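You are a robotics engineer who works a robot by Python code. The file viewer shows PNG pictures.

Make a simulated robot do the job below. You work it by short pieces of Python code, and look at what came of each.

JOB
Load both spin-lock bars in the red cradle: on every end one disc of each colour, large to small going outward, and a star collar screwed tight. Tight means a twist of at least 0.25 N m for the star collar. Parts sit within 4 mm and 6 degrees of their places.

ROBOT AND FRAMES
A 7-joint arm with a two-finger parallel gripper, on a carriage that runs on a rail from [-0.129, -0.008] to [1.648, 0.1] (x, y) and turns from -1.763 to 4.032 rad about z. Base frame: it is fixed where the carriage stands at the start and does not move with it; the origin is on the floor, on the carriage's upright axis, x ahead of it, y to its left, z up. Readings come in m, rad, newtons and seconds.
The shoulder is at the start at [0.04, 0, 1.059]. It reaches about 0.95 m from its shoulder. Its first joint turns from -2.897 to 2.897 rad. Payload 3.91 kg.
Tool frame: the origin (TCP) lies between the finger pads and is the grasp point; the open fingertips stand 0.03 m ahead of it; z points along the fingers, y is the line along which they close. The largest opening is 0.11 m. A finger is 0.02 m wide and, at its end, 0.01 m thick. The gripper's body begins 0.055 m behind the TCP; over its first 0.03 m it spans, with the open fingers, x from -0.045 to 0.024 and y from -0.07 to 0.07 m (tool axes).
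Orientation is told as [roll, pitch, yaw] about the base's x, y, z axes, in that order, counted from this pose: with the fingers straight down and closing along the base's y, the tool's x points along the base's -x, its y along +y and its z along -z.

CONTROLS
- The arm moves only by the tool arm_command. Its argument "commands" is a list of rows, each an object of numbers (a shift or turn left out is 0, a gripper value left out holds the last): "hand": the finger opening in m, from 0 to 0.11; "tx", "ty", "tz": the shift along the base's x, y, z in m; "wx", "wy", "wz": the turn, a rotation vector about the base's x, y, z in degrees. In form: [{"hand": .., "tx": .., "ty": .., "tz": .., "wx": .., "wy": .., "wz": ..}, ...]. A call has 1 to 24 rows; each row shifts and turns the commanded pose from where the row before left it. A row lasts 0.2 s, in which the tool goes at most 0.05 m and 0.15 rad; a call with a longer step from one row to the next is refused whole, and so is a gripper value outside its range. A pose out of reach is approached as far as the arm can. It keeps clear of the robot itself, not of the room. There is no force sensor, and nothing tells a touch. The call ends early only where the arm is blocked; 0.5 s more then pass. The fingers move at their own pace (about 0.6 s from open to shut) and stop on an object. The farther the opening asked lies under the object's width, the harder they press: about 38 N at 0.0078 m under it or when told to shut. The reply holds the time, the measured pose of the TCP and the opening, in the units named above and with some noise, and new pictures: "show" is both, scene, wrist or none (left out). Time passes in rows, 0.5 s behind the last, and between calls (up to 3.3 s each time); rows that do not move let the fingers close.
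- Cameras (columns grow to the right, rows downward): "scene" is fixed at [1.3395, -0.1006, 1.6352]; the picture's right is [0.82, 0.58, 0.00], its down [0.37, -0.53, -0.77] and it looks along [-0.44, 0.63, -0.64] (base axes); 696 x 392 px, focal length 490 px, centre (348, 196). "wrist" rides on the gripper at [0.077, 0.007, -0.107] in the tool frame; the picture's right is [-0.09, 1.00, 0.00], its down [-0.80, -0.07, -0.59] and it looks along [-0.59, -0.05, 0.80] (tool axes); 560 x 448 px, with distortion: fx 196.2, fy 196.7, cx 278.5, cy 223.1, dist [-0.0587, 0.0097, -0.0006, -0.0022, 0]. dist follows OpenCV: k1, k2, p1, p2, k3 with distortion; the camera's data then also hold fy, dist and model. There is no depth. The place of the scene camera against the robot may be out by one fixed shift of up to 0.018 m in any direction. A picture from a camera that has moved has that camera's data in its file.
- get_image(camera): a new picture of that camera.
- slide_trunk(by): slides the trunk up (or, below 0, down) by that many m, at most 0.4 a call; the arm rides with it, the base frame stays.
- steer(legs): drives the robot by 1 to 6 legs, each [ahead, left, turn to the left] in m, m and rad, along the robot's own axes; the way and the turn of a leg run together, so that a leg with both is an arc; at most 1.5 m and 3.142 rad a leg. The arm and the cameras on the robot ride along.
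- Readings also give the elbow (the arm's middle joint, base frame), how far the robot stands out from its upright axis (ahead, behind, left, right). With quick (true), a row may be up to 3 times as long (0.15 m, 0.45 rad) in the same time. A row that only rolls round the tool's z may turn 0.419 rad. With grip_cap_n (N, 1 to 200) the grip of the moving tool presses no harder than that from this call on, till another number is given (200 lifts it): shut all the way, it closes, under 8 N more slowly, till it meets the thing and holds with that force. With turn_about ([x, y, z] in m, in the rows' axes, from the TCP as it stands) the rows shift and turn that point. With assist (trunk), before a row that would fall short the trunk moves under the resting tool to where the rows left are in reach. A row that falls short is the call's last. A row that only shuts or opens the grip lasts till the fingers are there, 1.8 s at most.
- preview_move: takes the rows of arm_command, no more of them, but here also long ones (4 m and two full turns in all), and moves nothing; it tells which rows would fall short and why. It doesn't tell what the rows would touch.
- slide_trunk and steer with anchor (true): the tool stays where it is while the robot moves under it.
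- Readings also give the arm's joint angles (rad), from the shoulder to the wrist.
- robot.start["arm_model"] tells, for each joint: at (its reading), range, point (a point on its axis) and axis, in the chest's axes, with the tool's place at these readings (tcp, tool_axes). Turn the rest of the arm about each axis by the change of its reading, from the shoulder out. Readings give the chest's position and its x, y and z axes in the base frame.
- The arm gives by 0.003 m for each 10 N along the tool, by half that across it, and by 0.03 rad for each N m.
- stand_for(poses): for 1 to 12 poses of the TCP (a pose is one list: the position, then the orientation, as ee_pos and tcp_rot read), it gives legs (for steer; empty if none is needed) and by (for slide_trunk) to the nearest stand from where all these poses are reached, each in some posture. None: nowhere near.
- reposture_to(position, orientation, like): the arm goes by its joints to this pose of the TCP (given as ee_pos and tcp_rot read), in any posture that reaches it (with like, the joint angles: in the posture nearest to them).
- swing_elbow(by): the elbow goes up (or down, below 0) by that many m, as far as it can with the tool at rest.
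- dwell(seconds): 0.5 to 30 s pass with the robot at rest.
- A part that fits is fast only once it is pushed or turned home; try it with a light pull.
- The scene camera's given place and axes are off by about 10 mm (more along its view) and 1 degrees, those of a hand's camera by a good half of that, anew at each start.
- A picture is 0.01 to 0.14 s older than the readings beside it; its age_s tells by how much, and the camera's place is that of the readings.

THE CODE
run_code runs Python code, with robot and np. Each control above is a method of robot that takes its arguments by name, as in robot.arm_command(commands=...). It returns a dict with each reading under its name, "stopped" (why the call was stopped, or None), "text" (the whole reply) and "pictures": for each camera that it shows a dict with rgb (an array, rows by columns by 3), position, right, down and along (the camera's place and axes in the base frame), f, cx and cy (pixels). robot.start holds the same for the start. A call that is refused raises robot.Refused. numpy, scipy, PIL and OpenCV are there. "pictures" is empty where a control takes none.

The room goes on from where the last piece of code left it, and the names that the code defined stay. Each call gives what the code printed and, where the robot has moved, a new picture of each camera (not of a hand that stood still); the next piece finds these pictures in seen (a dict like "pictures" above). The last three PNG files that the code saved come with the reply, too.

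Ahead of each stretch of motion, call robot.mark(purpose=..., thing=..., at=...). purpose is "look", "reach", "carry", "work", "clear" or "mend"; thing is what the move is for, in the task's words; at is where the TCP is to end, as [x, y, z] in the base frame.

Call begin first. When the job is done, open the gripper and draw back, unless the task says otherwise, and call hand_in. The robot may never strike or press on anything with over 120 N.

Request:
begin()

```text
The code runs in /workdir/runs/start0.
t: 0.0
ee_pos: [0.4729, 0.2164, 1.1265]
tcp_rot: [-0.002, 0.0, -0.001]
opening: 0.1099
joint angles: [-0.005, 0.293, 0.567, 1.662, -0.166, 1.236, 0.609]
elbow: [0.1769, 0.0219, 1.4176]
trunk travel left (down, up): [-0.504, 0.086]
robot x, y, heading: [-0.0006, -0.0026, 0.0]
stands out: [1.865, 0.345, 0.287, 0.209]
chest position: [0.0007, -0.0004, 1.0584]
chest axes: [[1.0, 0.0, 0.0], [0.0, 1.0, 0.0], [0.0, 0.0, 1.0]]
at 0 s; pictures: scene, wrist
```

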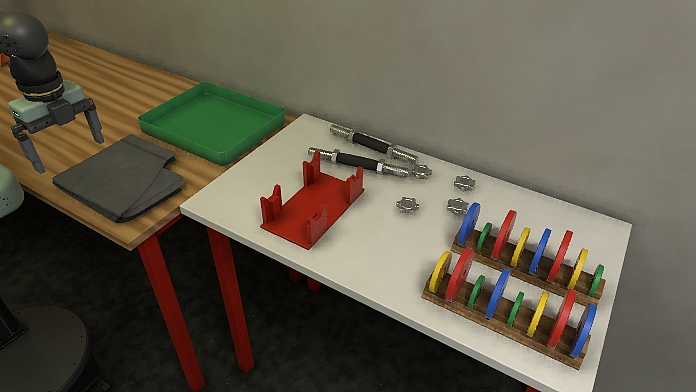

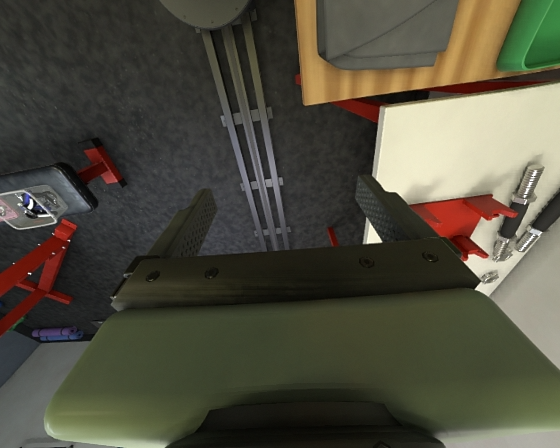

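```python
import pprint, os
s=robot.start
for k,v in s.items():
    if k=='pictures':
        for c,p in v.items():
            print(c,{kk:(vv if kk!='rgb' else vv.shape) for kk,vv in p.items()})
    else:
        print(k, v)
print(os.getcwd(), os.listdir('.'))
from PIL import Image
im=Image.fromarray(s['pictures']['scene']['rgb'])
im.crop((230,100,490,270)).resize((1560,1020),Image.LANCZOS).save('a.png')
im.crop((400,180,640,385)).resize((1440,1230),Image.LANCZOS).save('b.png')
print([m for m in dir(robot) if not m.startswith('_')])
```

```text
stopped None
text t: 0.0
ee_pos: [0.4729, 0.2164, 1.1265]
tcp_rot: [-0.002, 0.0, -0.001]
opening: 0.1099
joint angles: [-0.005, 0.293, 0.567, 1.662, -0.166, 1.236, 0.609]
elbow: [0.1769, 0.0219, 1.4176]
trunk travel left (down, up): [-0.504, 0.086]
robot x, y, heading: [-0.0006, -0.0026, 0.0]
stands out: [1.865, 0.345, 0.287, 0.209]
chest position: [0.0007, -0.0004, 1.0584]
chest axes: [[1.0, 0.0, 0.0], [0.0, 1.0, 0.0], [0.0, 0.0, 1.0]]
t 0.0
ee_pos [0.4729, 0.2164, 1.1265]
tcp_rot [-0.002, 0.0, -0.001]
opening 0.1099
joint angles [-0.005, 0.293, 0.567, 1.662, -0.166, 1.236, 0.609]
elbow [0.1769, 0.0219, 1.4176]
trunk travel left (down, up) [-0.504, 0.086]
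robot x, y, heading [-0.0006, -0.0026, 0.0]
stands out [1.865, 0.345, 0.287, 0.209]
chest position [0.0007, -0.0004, 1.0584]
chest axes [[1.0, 0.0, 0.0], [0.0, 1.0, 0.0], [0.0, 0.0, 1.0]]
scene {'position': array([ 1.3395, -0.1006,  1.6352]), 'right': array([0.8175, 0.5759, 0.    ]), 'down': array([ 0.3706, -0.5261, -0.7655]), 'along': array([-0.4408,  0.6258, -0.6435]), 'f': 490.4, 'cx': 348.0, 'cy': 196.0, 'age_s': 0.079, 'rgb': (392, 696, 3)}
wrist {'position': array([0.3952, 0.2251, 1.2318]), 'right': array([8.810e-02, 9.961e-01, 6.000e-04]), 'down': array([ 0.8009, -0.0712,  0.5946]), 'along': array([ 0.5923, -0.0519, -0.804 ]), 'f': 196.2, 'cx': 278.5, 'cy': 223.1, 'fy': 196.7, 'dist': array([-0.0587,  0.0097, -0.0006, -0.0022,  0.    ]), 'model': 'radial', 'age_s': 0.052, 'rgb': (448, 560, 3)}
arm_model {'at': [-0.00576, 0.29322, 0.56776, 1.66173, -0.16546, 1.23499, 0.60895], 'range': [[-2.86234, 2.86234], [-1.46608, 2.05949], [-2.56563, 2.56563], [0.03491, 2.56563], [-2.86234, 2.86234], [-2.00713, 2.00713], [-3.00197, 3.00197]], 'point': [[0.04, 0.0, -0.16], [0.04, 0.0, 0.0], [0.0729, 0.0002, 0.1091], [0.1802, 0.0211, 0.3546], [0.2831, 0.0853, 0.3518], [0.4726, 0.2175, 0.2711], [0.4726, 0.2174, 0.2011]], 'axis': [[0.0, 0.0, -1.0], [-0.0058, 1.0, 0.0], [0.289, 0.0017, 0.9573], [-0.5197, 0.8401, 0.1554], [0.7745, 0.54, -0.3296], [-0.572, 0.8203, -0.0001], [0.0, -0.0001, -1.0]], 'slides': [False, False, False, False, False, False, False], 'tcp': [0.4726, 0.2174, 0.0661], 'tool_axes': [[-1.0, 0.0, 0.0], [0.0, 1.0, -0.0001], [0.0, -0.0001, -1.0]]}
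/workdir/runs/start0 ['now.json', '.link', '.new', '.mark', '.shown', 'printed.txt', 'pics']
['Refused', 'start']
at 0 s; pictures: a.png, b.png
```

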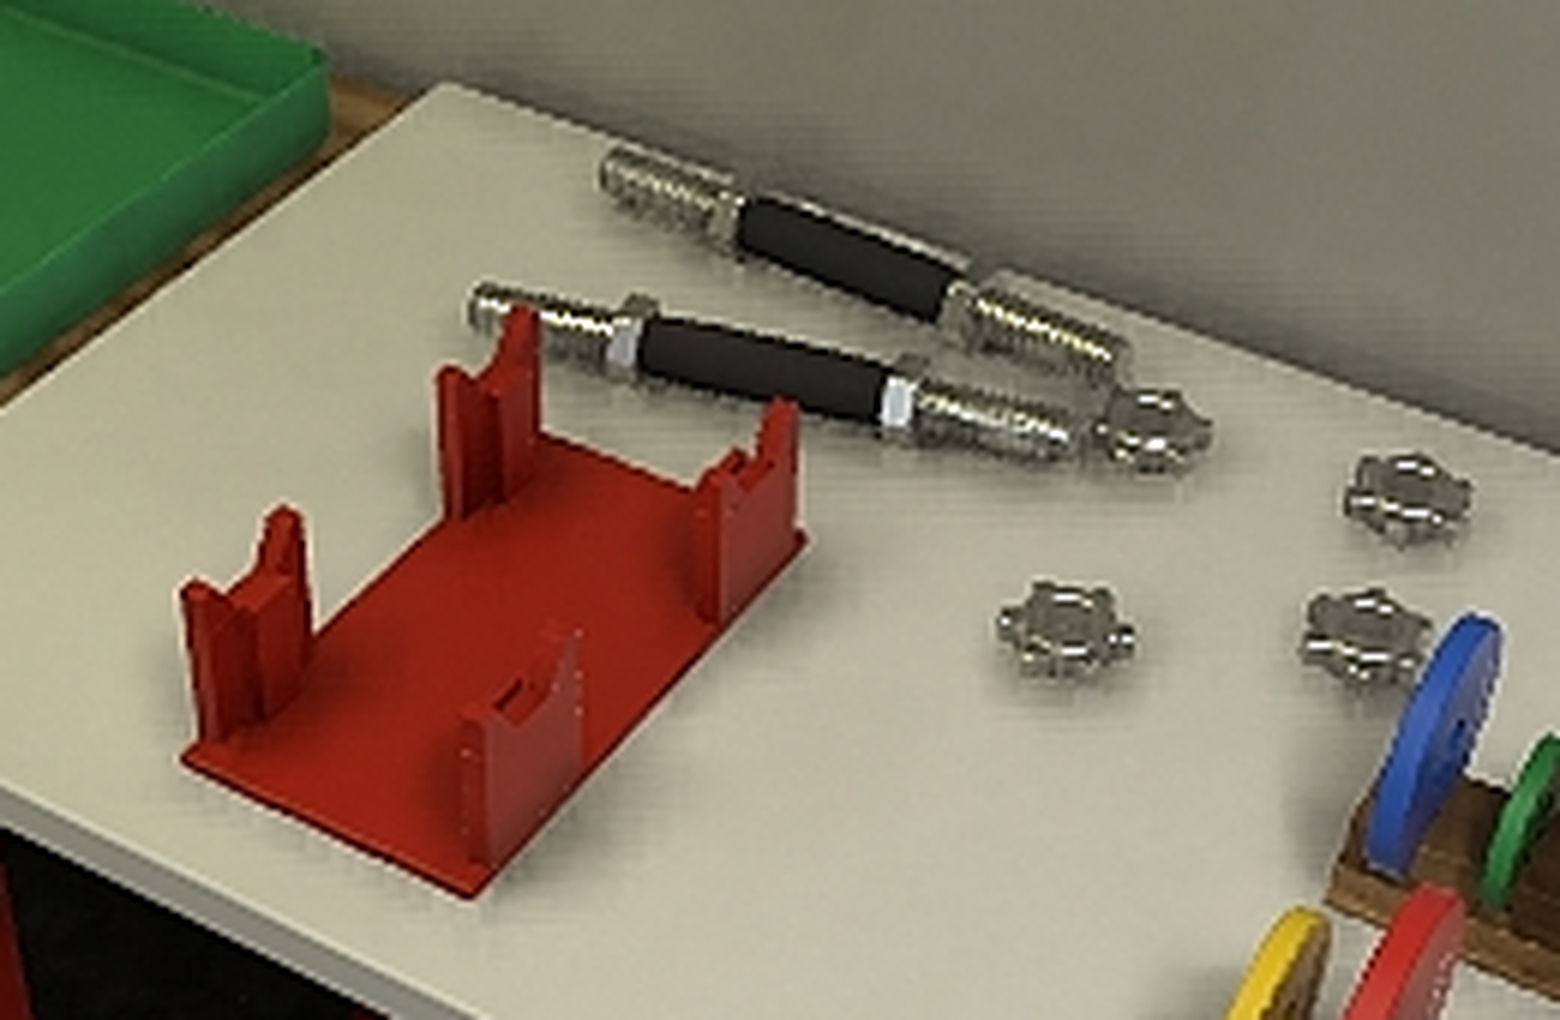

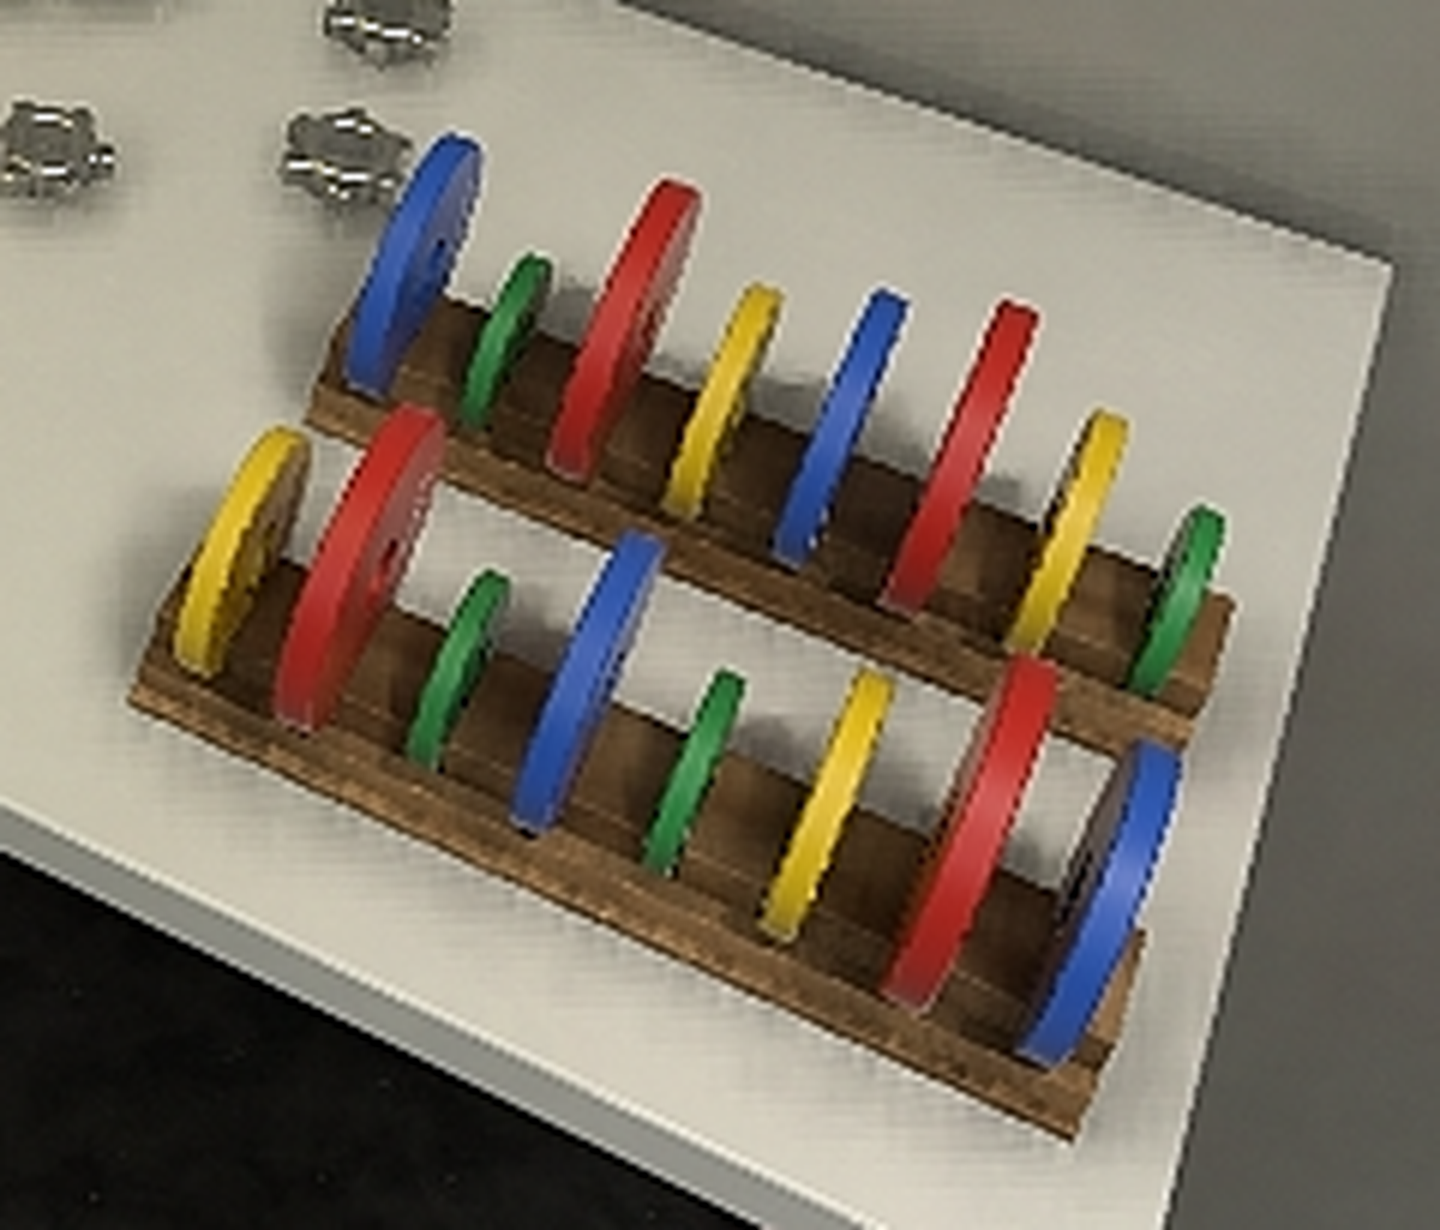

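```python
lib = r'''
import numpy as np, cv2, pickle, time
from PIL import Image, ImageDraw
from scipy.spatial.transform import Rotation as Rot
from scipy.optimize import least_squares
np.set_printoptions(precision=4, suppress=True, linewidth=160)
R0=np.array([[-1,0,0],[0,1,0],[0,0,-1.]])
def rpy2R(r): return Rot.from_euler('xyz',r).as_matrix()@R0
def R2rpy(R): return Rot.from_matrix(R@R0.T).as_euler('xyz')
def camR(p):
    M=np.stack([p['right'],p['down'],p['along']],1)
    u,_,vt=np.linalg.svd(M); return u@vt
def camK(p): return np.array([[p['f'],0,p['cx']],[0,p.get('fy',p['f']),p['cy']],[0,0,1.]])
def camD(p): return np.array(p.get('dist',np.zeros(5)),float)
def proj(p,X):
    X=np.atleast_2d(np.array(X,float)); Xc=(X-p['position'])@camR(p)
    x=Xc[:,0]/Xc[:,2]; y=Xc[:,1]/Xc[:,2]
    k1,k2,p1,p2,k3=camD(p); r2=x*x+y*y; g=1+k1*r2+k2*r2*r2+k3*r2**3
    xd=x*g+2*p1*x*y+p2*(r2+2*x*x); yd=y*g+p1*(r2+2*y*y)+2*p2*x*y
    K=camK(p); return np.stack([K[0,0]*xd+K[0,2],K[1,1]*yd+K[1,2]],1)
def rays(p,uv):
    uv=np.atleast_2d(np.array(uv,float))
    K=camK(p); xd=(uv[:,0]-K[0,2])/K[0,0]; yd=(uv[:,1]-K[1,2])/K[1,1]
    k1,k2,p1,p2,k3=camD(p); x=xd.copy(); y=yd.copy()
    for i in range(30):
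        r2=x*x+y*y; g=1+k1*r2+k2*r2*r2+k3*r2**3
        x=(xd-2*p1*x*y-p2*(r2+2*x*x))/g; y=(yd-p1*(r2+2*y*y)-2*p2*x*y)/g
    d=np.stack([x,y,np.ones_like(x)],1)@camR(p).T
    return d/np.linalg.norm(d,axis=1,keepdims=True)
def onz(p,uv,z):
    d=rays(p,uv); t=(z-p['position'][2])/d[:,2]; return p['position']+d*t[:,None]
def onplane(p,uv,o,n):
    d=rays(p,uv); t=((np.array(o)-p['position'])@n)/(d@n); return p['position']+d*t[:,None]
def tri(obs):
    A=np.zeros((3,3)); b=np.zeros(3)
    for p,uv in obs:
        d=rays(p,uv)[0]; M=np.eye(3)-np.outer(d,d); A+=M; b+=M@p['position']
    X=np.linalg.solve(A,b)
    return X,[np.round(proj(p,X)[0]-np.array(uv),1) for p,uv in obs]
def zoom(rgb,box,s,name,grid=10,marks=None,lines=None,gamma=1.0):
    x0,y0,x1,y1=box
    a=np.clip(rgb,0,255).astype(float)
    if gamma!=1: a=255*(a/255)**gamma
    im=Image.fromarray(a.astype(np.uint8)).crop(box).resize((int((x1-x0)*s),int((y1-y0)*s)),Image.BICUBIC)
    d=ImageDraw.Draw(im)
    T=lambda u,v:((u-x0+.5)*s,(v-y0+.5)*s)
    if grid:
        for u in range((x0//grid+1)*grid,x1,grid):
            x,_=T(u,0); d.line([(x,0),(x,8)],fill=(255,255,0)); d.text((x-8,9),str(u),fill=(255,255,0))
        for v in range((y0//grid+1)*grid,y1,grid):
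            _,y=T(0,v); d.line([(0,y),(8,y)],fill=(255,255,0)); d.text((10,y-5),str(v),fill=(255,255,0))
        for u in range((x0//grid+1)*grid,x1,grid):
            for v in range((y0//grid+1)*grid,y1,grid):
                x,y=T(u,v); d.ellipse([x-1,y-1,x+1,y+1],fill=(0,255,255))
    if marks is not None:
        for u,v in marks:
            x,y=T(u,v); d.line([(x-5,y),(x+5,y)],fill=(255,0,255)); d.line([(x,y-5),(x,y+5)],fill=(255,0,255))
    if lines is not None:
        for L in lines:
            d.line([T(u,v) for u,v in L],fill=(255,0,255),width=1)
    if name: im.save(name)
    return im
def avgimg(cam,n=6):
    ps=[]
    for i in range(n):
        r=robot.get_image(camera=cam); ps.append(r['pictures'][cam])
    p=dict(ps[-1]); p['rgb']=np.mean([q['rgb'].astype(float) for q in ps],0)
    for k in ['position','right','down','along']: p[k]=np.mean([q[k] for q in ps],0)
    return p
'''
open('lib.py','w').write(lib); exec(lib)
r=robot.get_image(camera='wrist'); print({k:v for k,v in r.items() if k!='pictures'})
S0=avgimg('scene',10); W0=avgimg('wrist',8)
zoom(W0['rgb'],(280,40,560,310),5,'a.png')
zoom(S0['rgb'],(100,70,400,280),5,'b.png')
```

```text
{'stopped': None, 'text': 'taken', 'taken': ''}
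at 0 s; pictures: a.png, b.png
```

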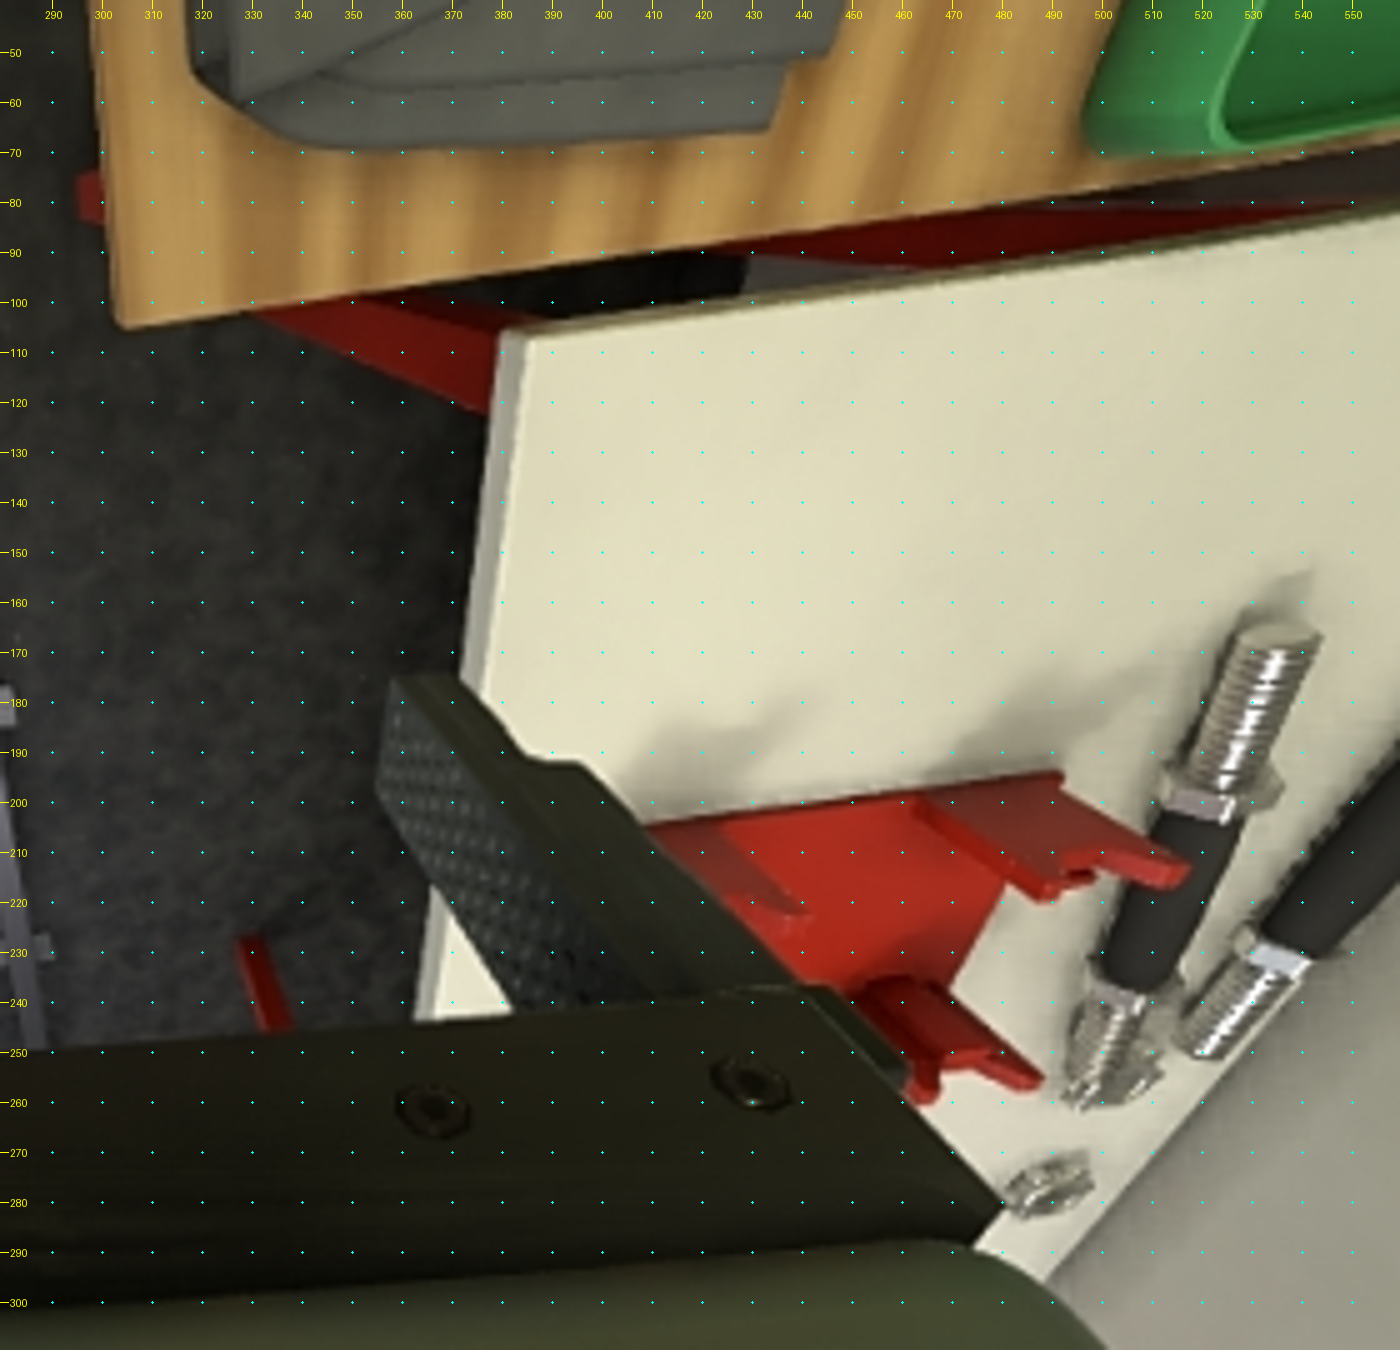

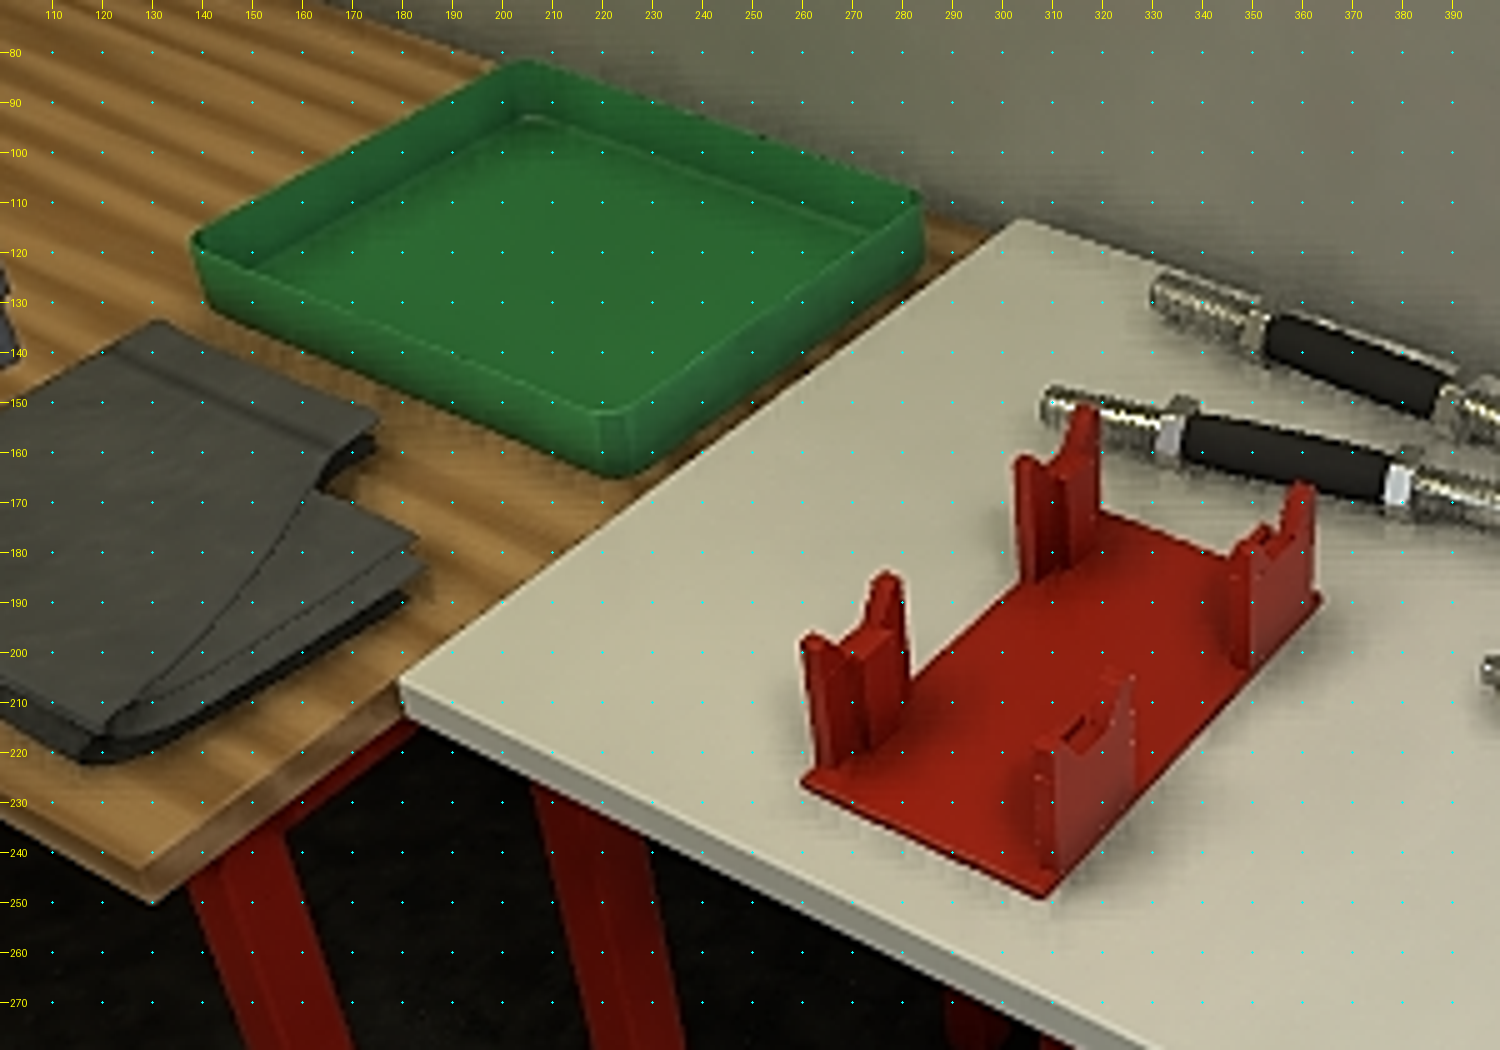

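```python
print('table corner',tri([(S0,(180,205.5)),(W0,(385,107))]))
print('wood corner',tri([(S0,(128,243.5)),(W0,(304,105))]))
print('post back-left tall',tri([(S0,(316.5,151)),(W0,(515.5,214))]))
print('post back-right tall',tri([(S0,(360,166.5)),(W0,(487,256))]))
print('bar1 left end',tri([(S0,(309,151)),(W0,(535.5,166))]))
print('collar',tri([(S0,(464.5,182)),(W0,(489,277))]))
for z in [0.85,0.87,0.9]:
    print(z, onz(S0,[(180,205.5),(304,113.5),(631.5,224),(260,226),(308,249),(364,190)],z))
zoom(S0['rgb'],(250,140,380,260),11,'a.png',gamma=0.7)
zoom(S0['rgb'],(370,130,500,230),11,'b.png')
```

```text
table corner (array([0.449 , 0.4224, 0.8142]), [array([ 0.3, -0.3]), array([-0.6, -0.1])])
wood corner (array([0.437 , 0.2707, 0.7958]), [array([ 0.4, -0.2]), array([-0.5, -0.1])])
post back-left tall (array([0.6601, 0.7216, 0.8999]), [array([ 0.3, -1.3]), array([-2.2, -0.4])])
post back-right tall (array([0.7918, 0.7307, 0.8997]), [array([ 0.3, -1.2]), array([-1.5, -0.5])])
bar1 left end (array([0.5813, 0.7834, 0.8336]), [array([ 0.3, -1.3]), array([-2.5, -0.2])])
collar (array([1.0008, 0.9242, 0.8208]), [array([ 0.3, -1.4]), array([-1.4, -0.5])])
0.85 [[0.4882 0.3983 0.85  ]
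 [0.46   0.9102 0.85  ]
 [1.4    0.9605 0.85  ]
 [0.697  0.457  0.85  ]
 [0.8341 0.4637 0.85  ]
 [0.8211 0.7055 0.85  ]]
0.87 [[0.5099 0.3856 0.87  ]
 [0.4824 0.8845 0.87  ]
 [1.3985 0.9335 0.87  ]
 [0.7134 0.4428 0.87  ]
 [0.847  0.4494 0.87  ]
 [0.8343 0.685  0.87  ]]
0.9 [[0.5425 0.3666 0.9   ]
 [0.516  0.8458 0.9   ]
 [1.3962 0.8929 0.9   ]
 [0.7379 0.4215 0.9   ]
 [0.8663 0.4278 0.9   ]
 [0.8541 0.6542 0.9   ]]
at 0 s; pictures: a.png, b.png
```

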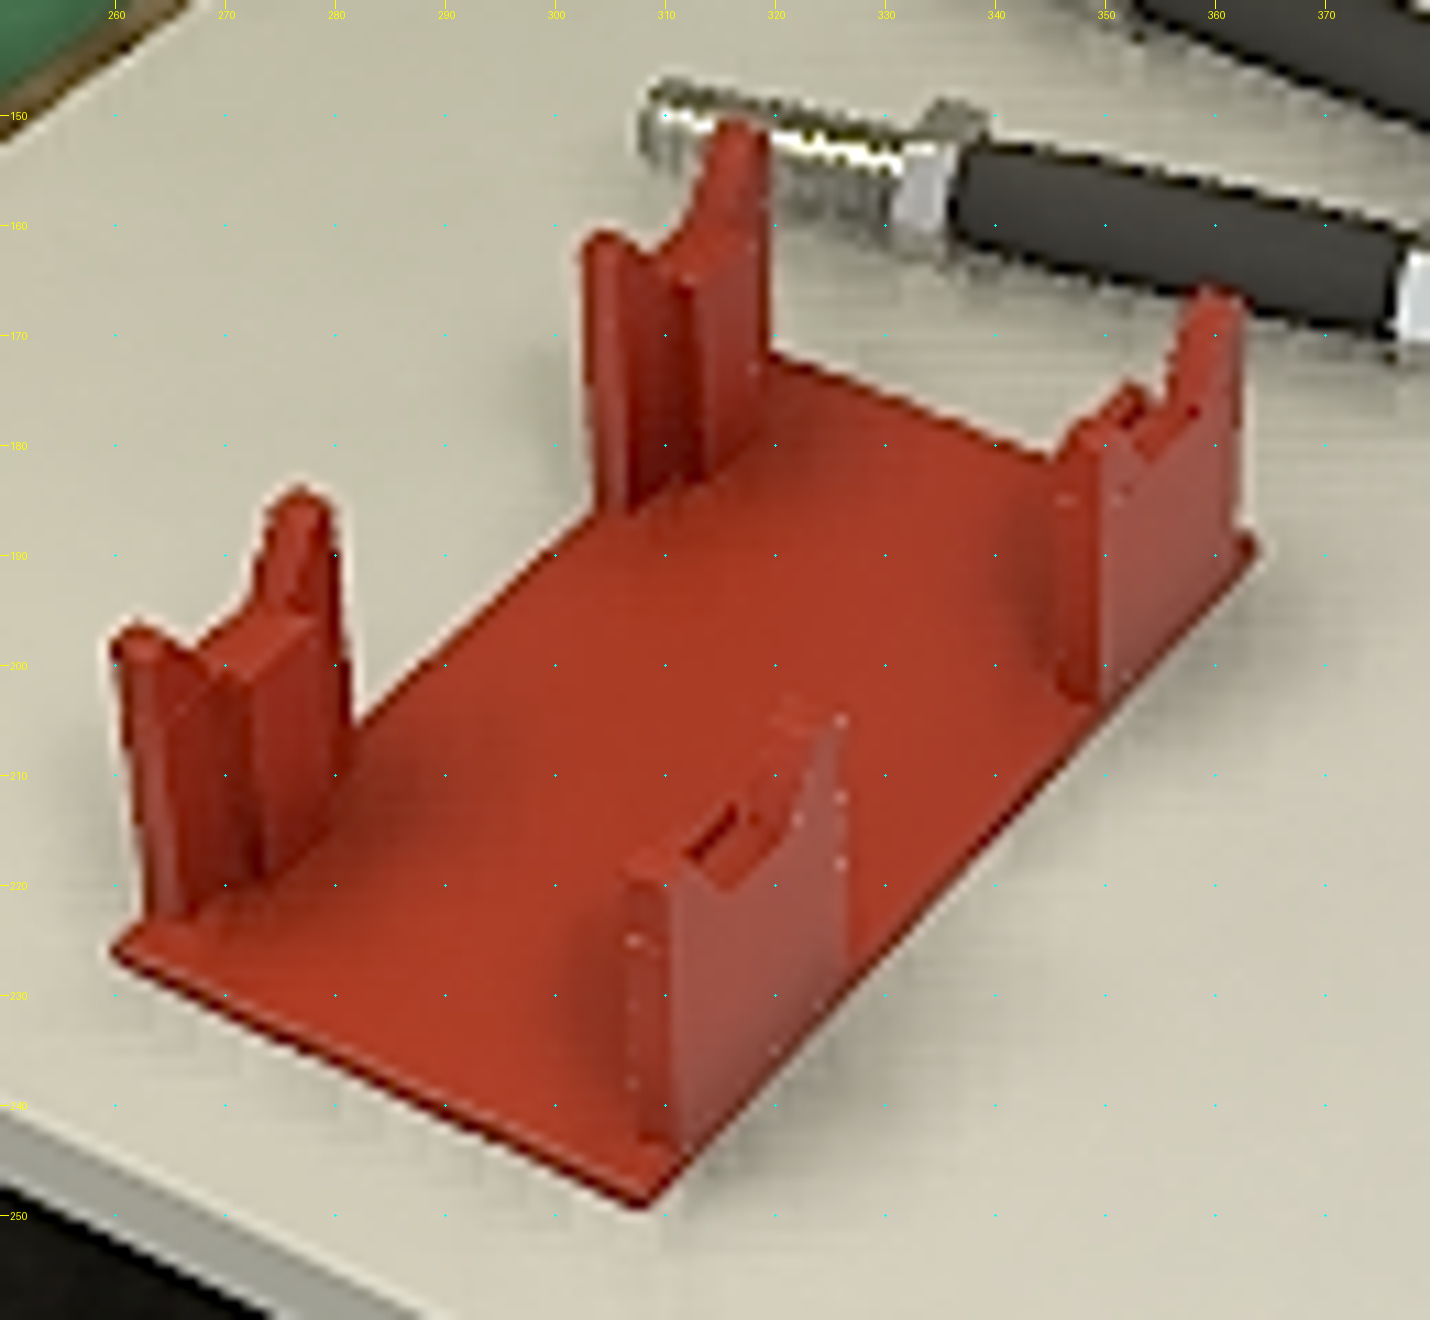

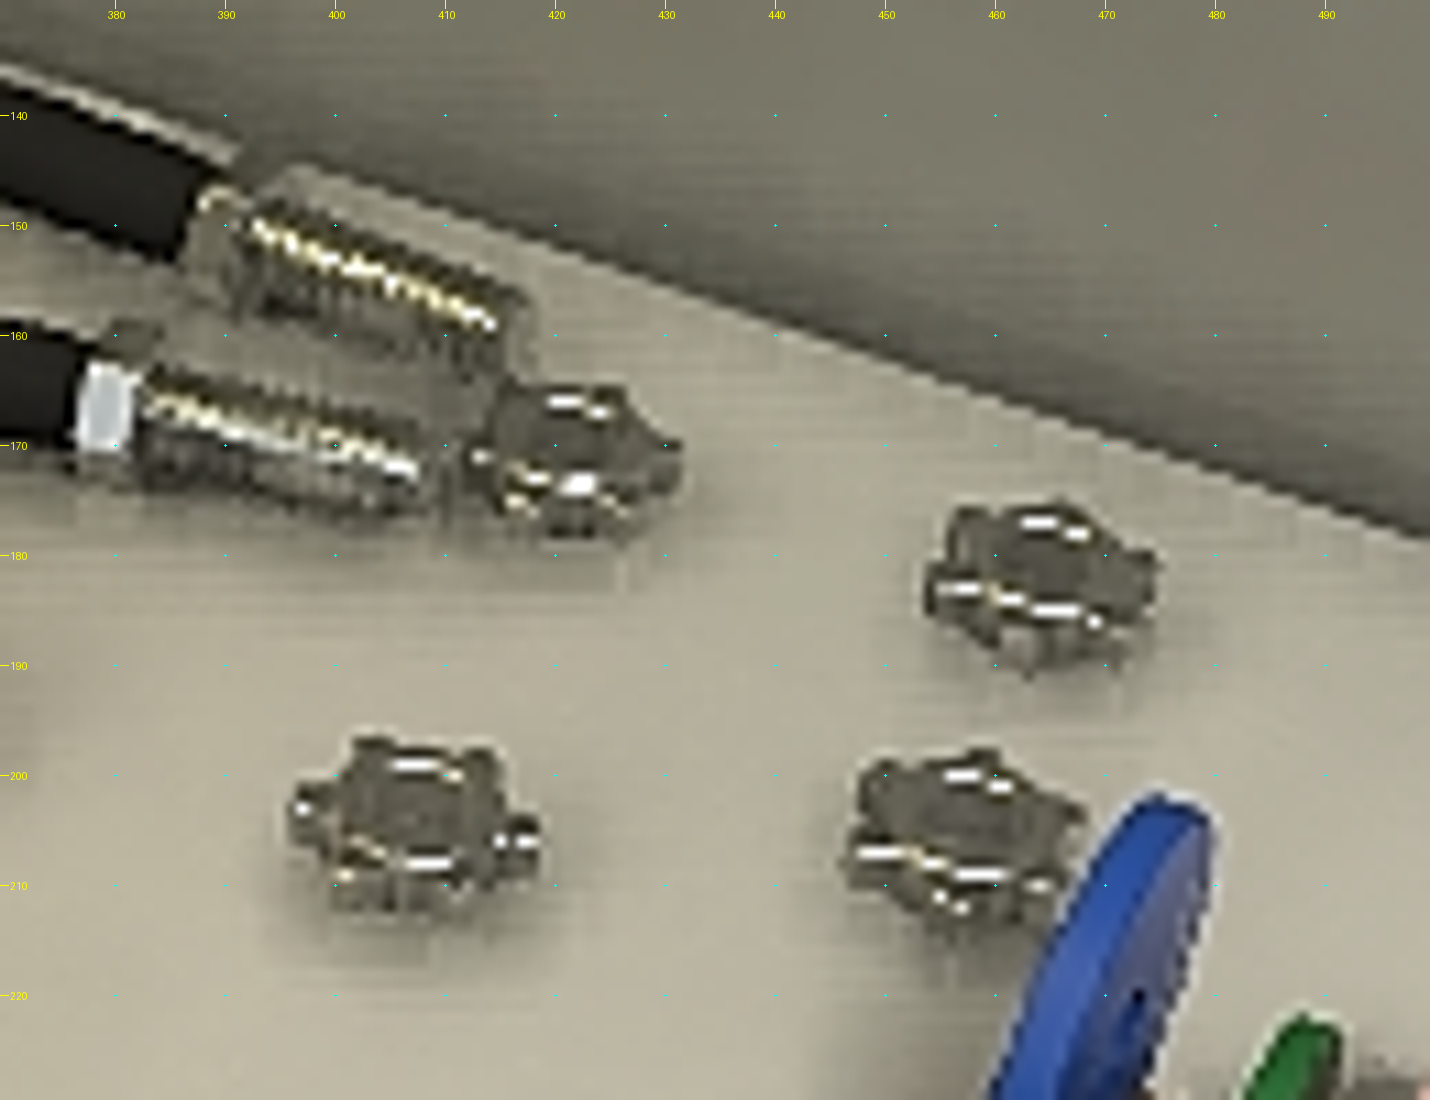

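```python
ZT=0.813
def ortho(p,z,x0,x1,y0,y1,res=0.001,name=None,grid=0.05,gamma=1):
    xs=np.arange(x0,x1,res); ys=np.arange(y1,y0,-res)
    X,Y=np.meshgrid(xs,ys); P=np.stack([X.ravel(),Y.ravel(),np.full(X.size,z)],1)
    uv=proj(p,P).astype(np.float32)
    a=cv2.remap(p['rgb'].astype(np.float32),uv[:,0].reshape(X.shape),uv[:,1].reshape(X.shape),cv2.INTER_CUBIC)
    a=255*(np.clip(a,0,255)/255)**gamma
    im=Image.fromarray(a.astype(np.uint8)); d=ImageDraw.Draw(im)
    for x in np.arange(np.ceil(x0/grid)*grid,x1,grid):
        u=(x-x0)/res; d.text((u-10,2),'%.3f'%x,fill=(255,255,0))
        for y in np.arange(np.ceil(y0/grid)*grid,y1,grid):
            v=(y1-y)/res; d.ellipse([u-1,v-1,u+1,v+1],fill=(0,255,255))
    for y in np.arange(np.ceil(y0/grid)*grid,y1,grid):
        d.text((2,(y1-y)/res-5),'%.3f'%y,fill=(255,255,0))
    if name: im.save(name)
    return im
ortho(S0,ZT,0.35,1.5,0.35,1.1,0.0008,'a.png')
print('table',onz(S0,[(180,205.5),(304,113.5),(631.5,224)],ZT))
print('cradle base',onz(S0,[(260,226),(308,249),(364,189.5)],ZT+0.004))
print('bars',onz(S0,[(309,151),(409,172),(331,128),(416,160)],ZT+0.018))
print('collars',onz(S0,[(421.5,171),(464,182),(407,204),(457,205)],ZT+0.012))
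zoom(S0['rgb'],(410,190,540,330),9,'b.png',gamma=0.7)
zoom(S0['rgb'],(500,220,620,380),9,'c.png',gamma=0.7)
```

```text
table [[0.4481 0.4218 0.813 ]
 [0.4186 0.9578 0.813 ]
 [1.4029 1.0105 0.813 ]]
cradle base [[0.67   0.4805 0.817 ]
 [0.8128 0.4875 0.817 ]
 [0.7981 0.7411 0.817 ]]
bars [[0.5822 0.7808 0.831 ]
 [0.8654 0.859  0.831 ]
 [0.5605 0.9152 0.831 ]
 [0.8539 0.9185 0.831 ]]
collars [[0.8876 0.8898 0.825 ]
 [1.0032 0.9121 0.825 ]
 [0.924  0.7473 0.825 ]
 [1.0286 0.8163 0.825 ]]
at 0 s; pictures: a.png, b.png, c.png
```

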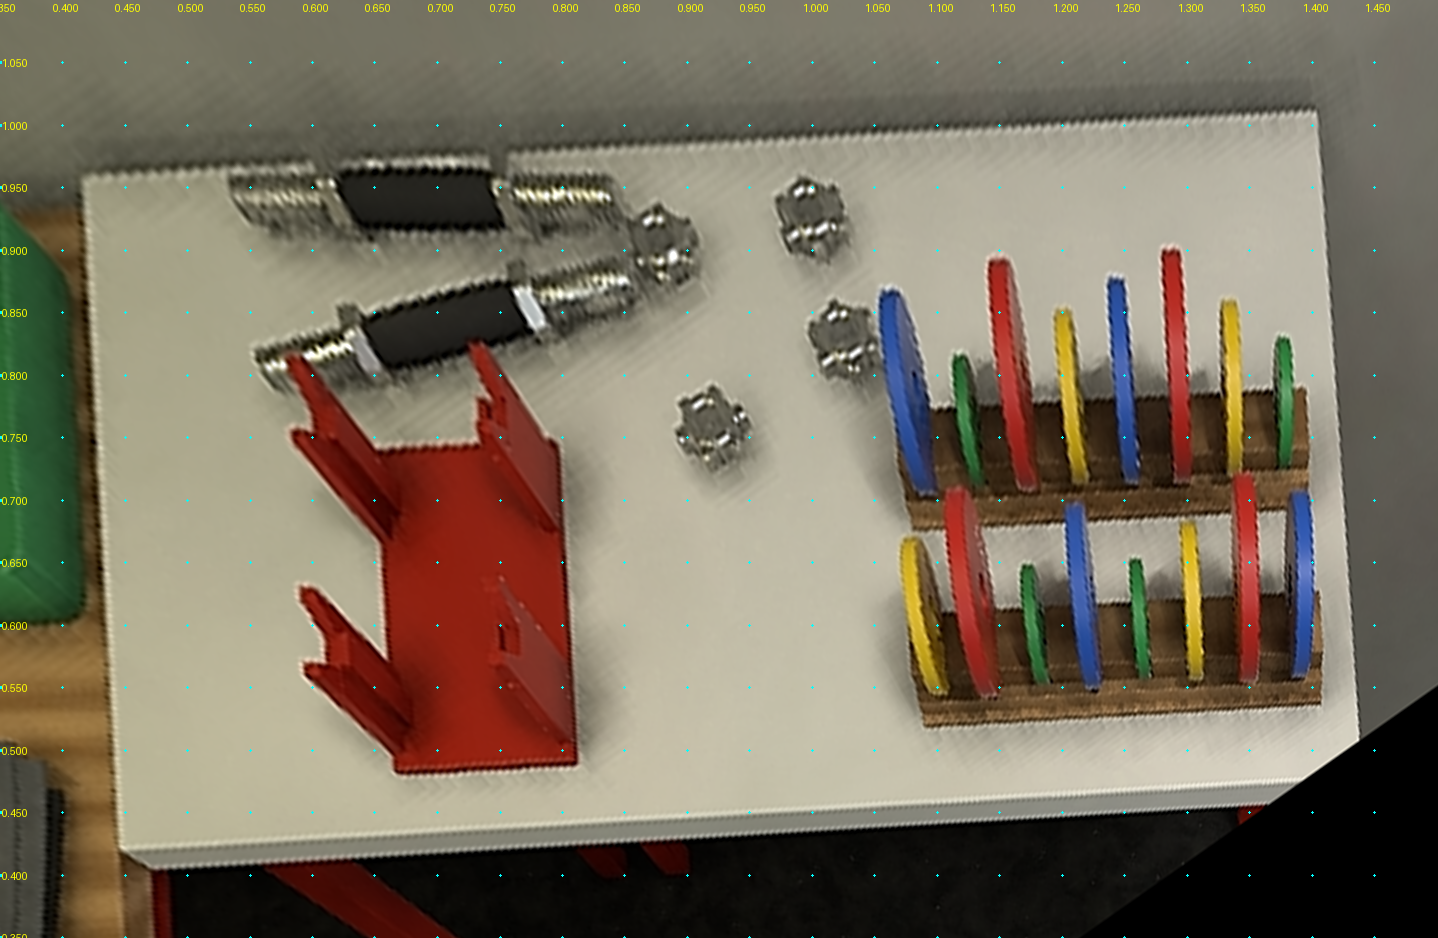

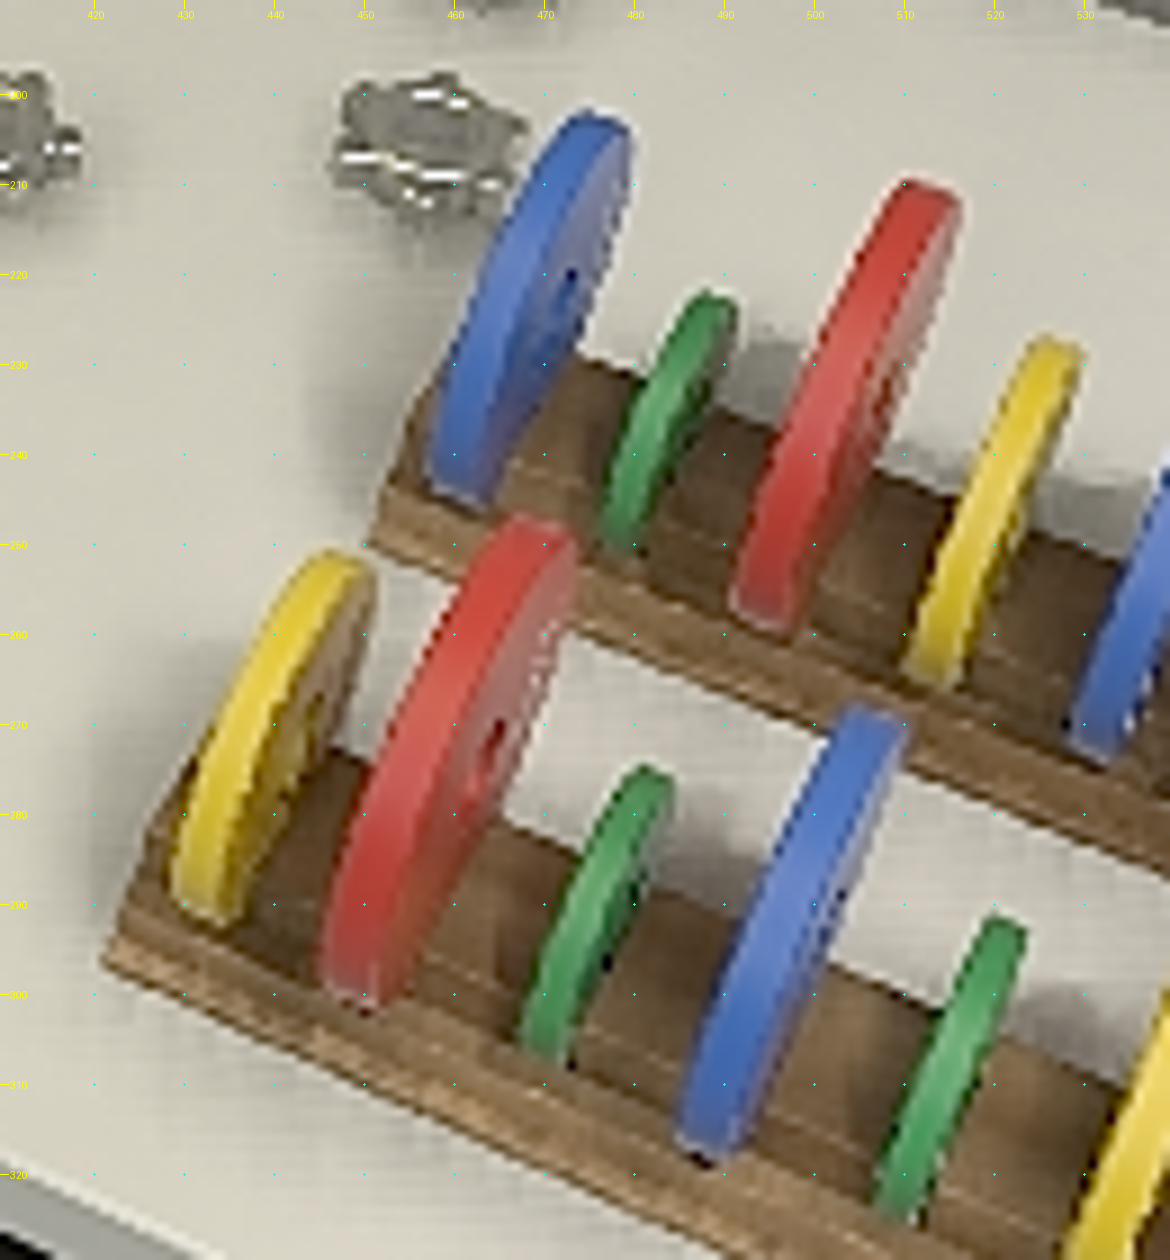

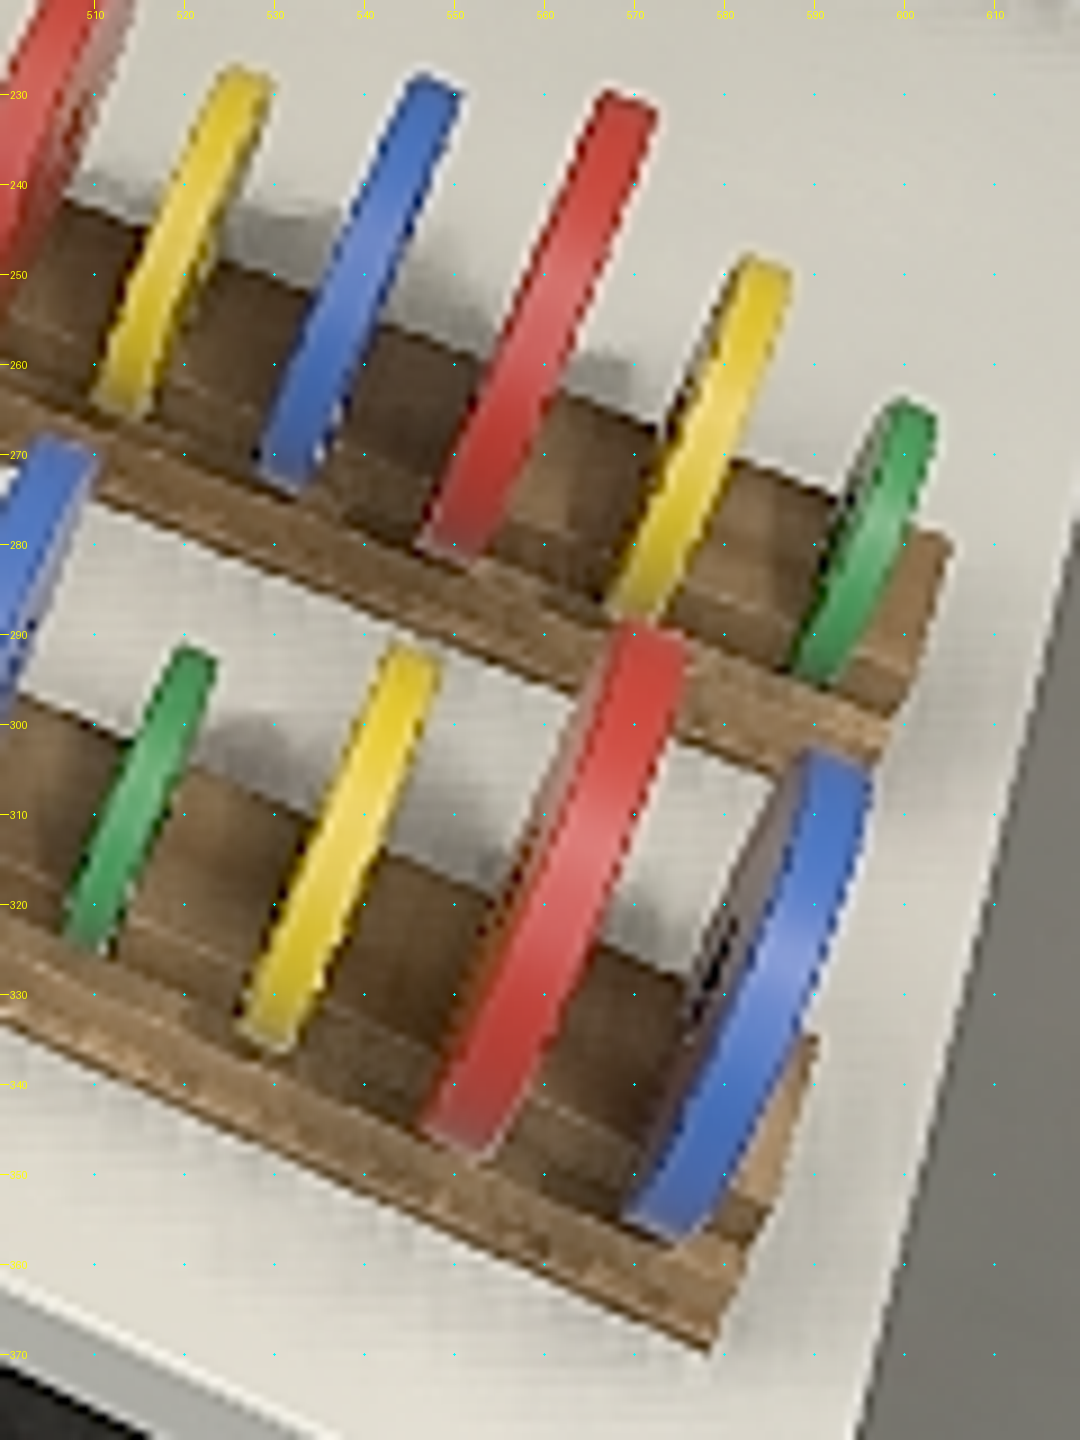

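```python
Rt=rpy2R(s['tcp_rot']); pt=np.array(s['ee_pos'])
print('cam in tool',Rt.T@(W0['position']-pt)); print(Rt.T@camR(W0))
ps=[robot.get_image(camera='wrist')['pictures']['wrist'] for i in range(3)]
for p in ps: print(p['position'],p['right'],p['along'],p['age_s'])
L=[]
for sy in (-1,1):
    pts=[[0.01,sy*0.055,-0.04],[0.01,sy*0.055,0.03],[-0.01,sy*0.055,0.03],[-0.01,sy*0.055,-0.04]]
    L.append(proj(W0,np.array(pts)@Rt.T+pt))
    pts=[[0.01,sy*0.055,0.03],[0.01,sy*0.065,0.03],[0.01,sy*0.065,0.0]]
    L.append(proj(W0,np.array(pts)@Rt.T+pt))
zoom(W0['rgb'],(100,170,240,320),9,'a.png',lines=L,gamma=0.55)
zoom(W0['rgb'],(340,160,490,300),9,'b.png',lines=L,gamma=0.55)
zoom(S0['rgb'],(0,0,130,190),7,'c.png',gamma=0.7)
print(open('now.json').read()[:600]); print(os.listdir('pics'))
```

```text
cam in tool [ 0.0777  0.0084 -0.1053]
[[-0.0871 -0.8009 -0.5924]
 [ 0.9962 -0.0716 -0.0497]
 [-0.0026 -0.5944  0.8041]]
[0.3952 0.2251 1.2318] [0.0881 0.9961 0.0006] [ 0.5923 -0.0519 -0.804 ] 0.052
[0.3952 0.2251 1.2318] [0.0881 0.9961 0.0006] [ 0.5923 -0.0519 -0.804 ] 0.052
[0.3952 0.2251 1.2318] [0.0881 0.9961 0.0006] [ 0.5923 -0.0519 -0.804 ] 0.052
{"scene": "pics/001_scene", "wrist": "pics/001_wrist"}
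['001_scene.png', '016_wrist.json', '009_scene.png', '020_wrist.png', '000_scene.png', '010_scene.png', '011_scene.png', '006_scene.png', '009_scene.json', '007_scene.png', '011_scene.json', '021_wrist.json', '000_wrist.json', '000_scene.json', '018_wrist.json', '001_wrist.json', '014_wrist.json', '005_scene.png', '001_wrist.png', '013_wrist.png', '017_wrist.json', '005_scene.json', '003_scene.json', '022_wrist.json', '003_scene.png', '000_wrist.png', '019_wrist.png', '002_wrist.png', '023_wrist.json', '023_wrist.png', '006_scene.json', '014_wrist.png', '020_wrist.json', '007_scene.json', '002_wrist.json', '015_wrist.json', '022_wrist.png', '008_scene.png', '021_wrist.png', '019_wrist.json', '017_wrist.png', '004_scene.json', '015_wrist.png', '010_scene.json', '016_wrist.png', '012_scene.png', '004_scene.png', '018_wrist.png', '008_scene.json', '001_scene.json', '013_wrist.json', '012_scene.json']
at 0 s; pictures: a.png, b.png, c.png
```

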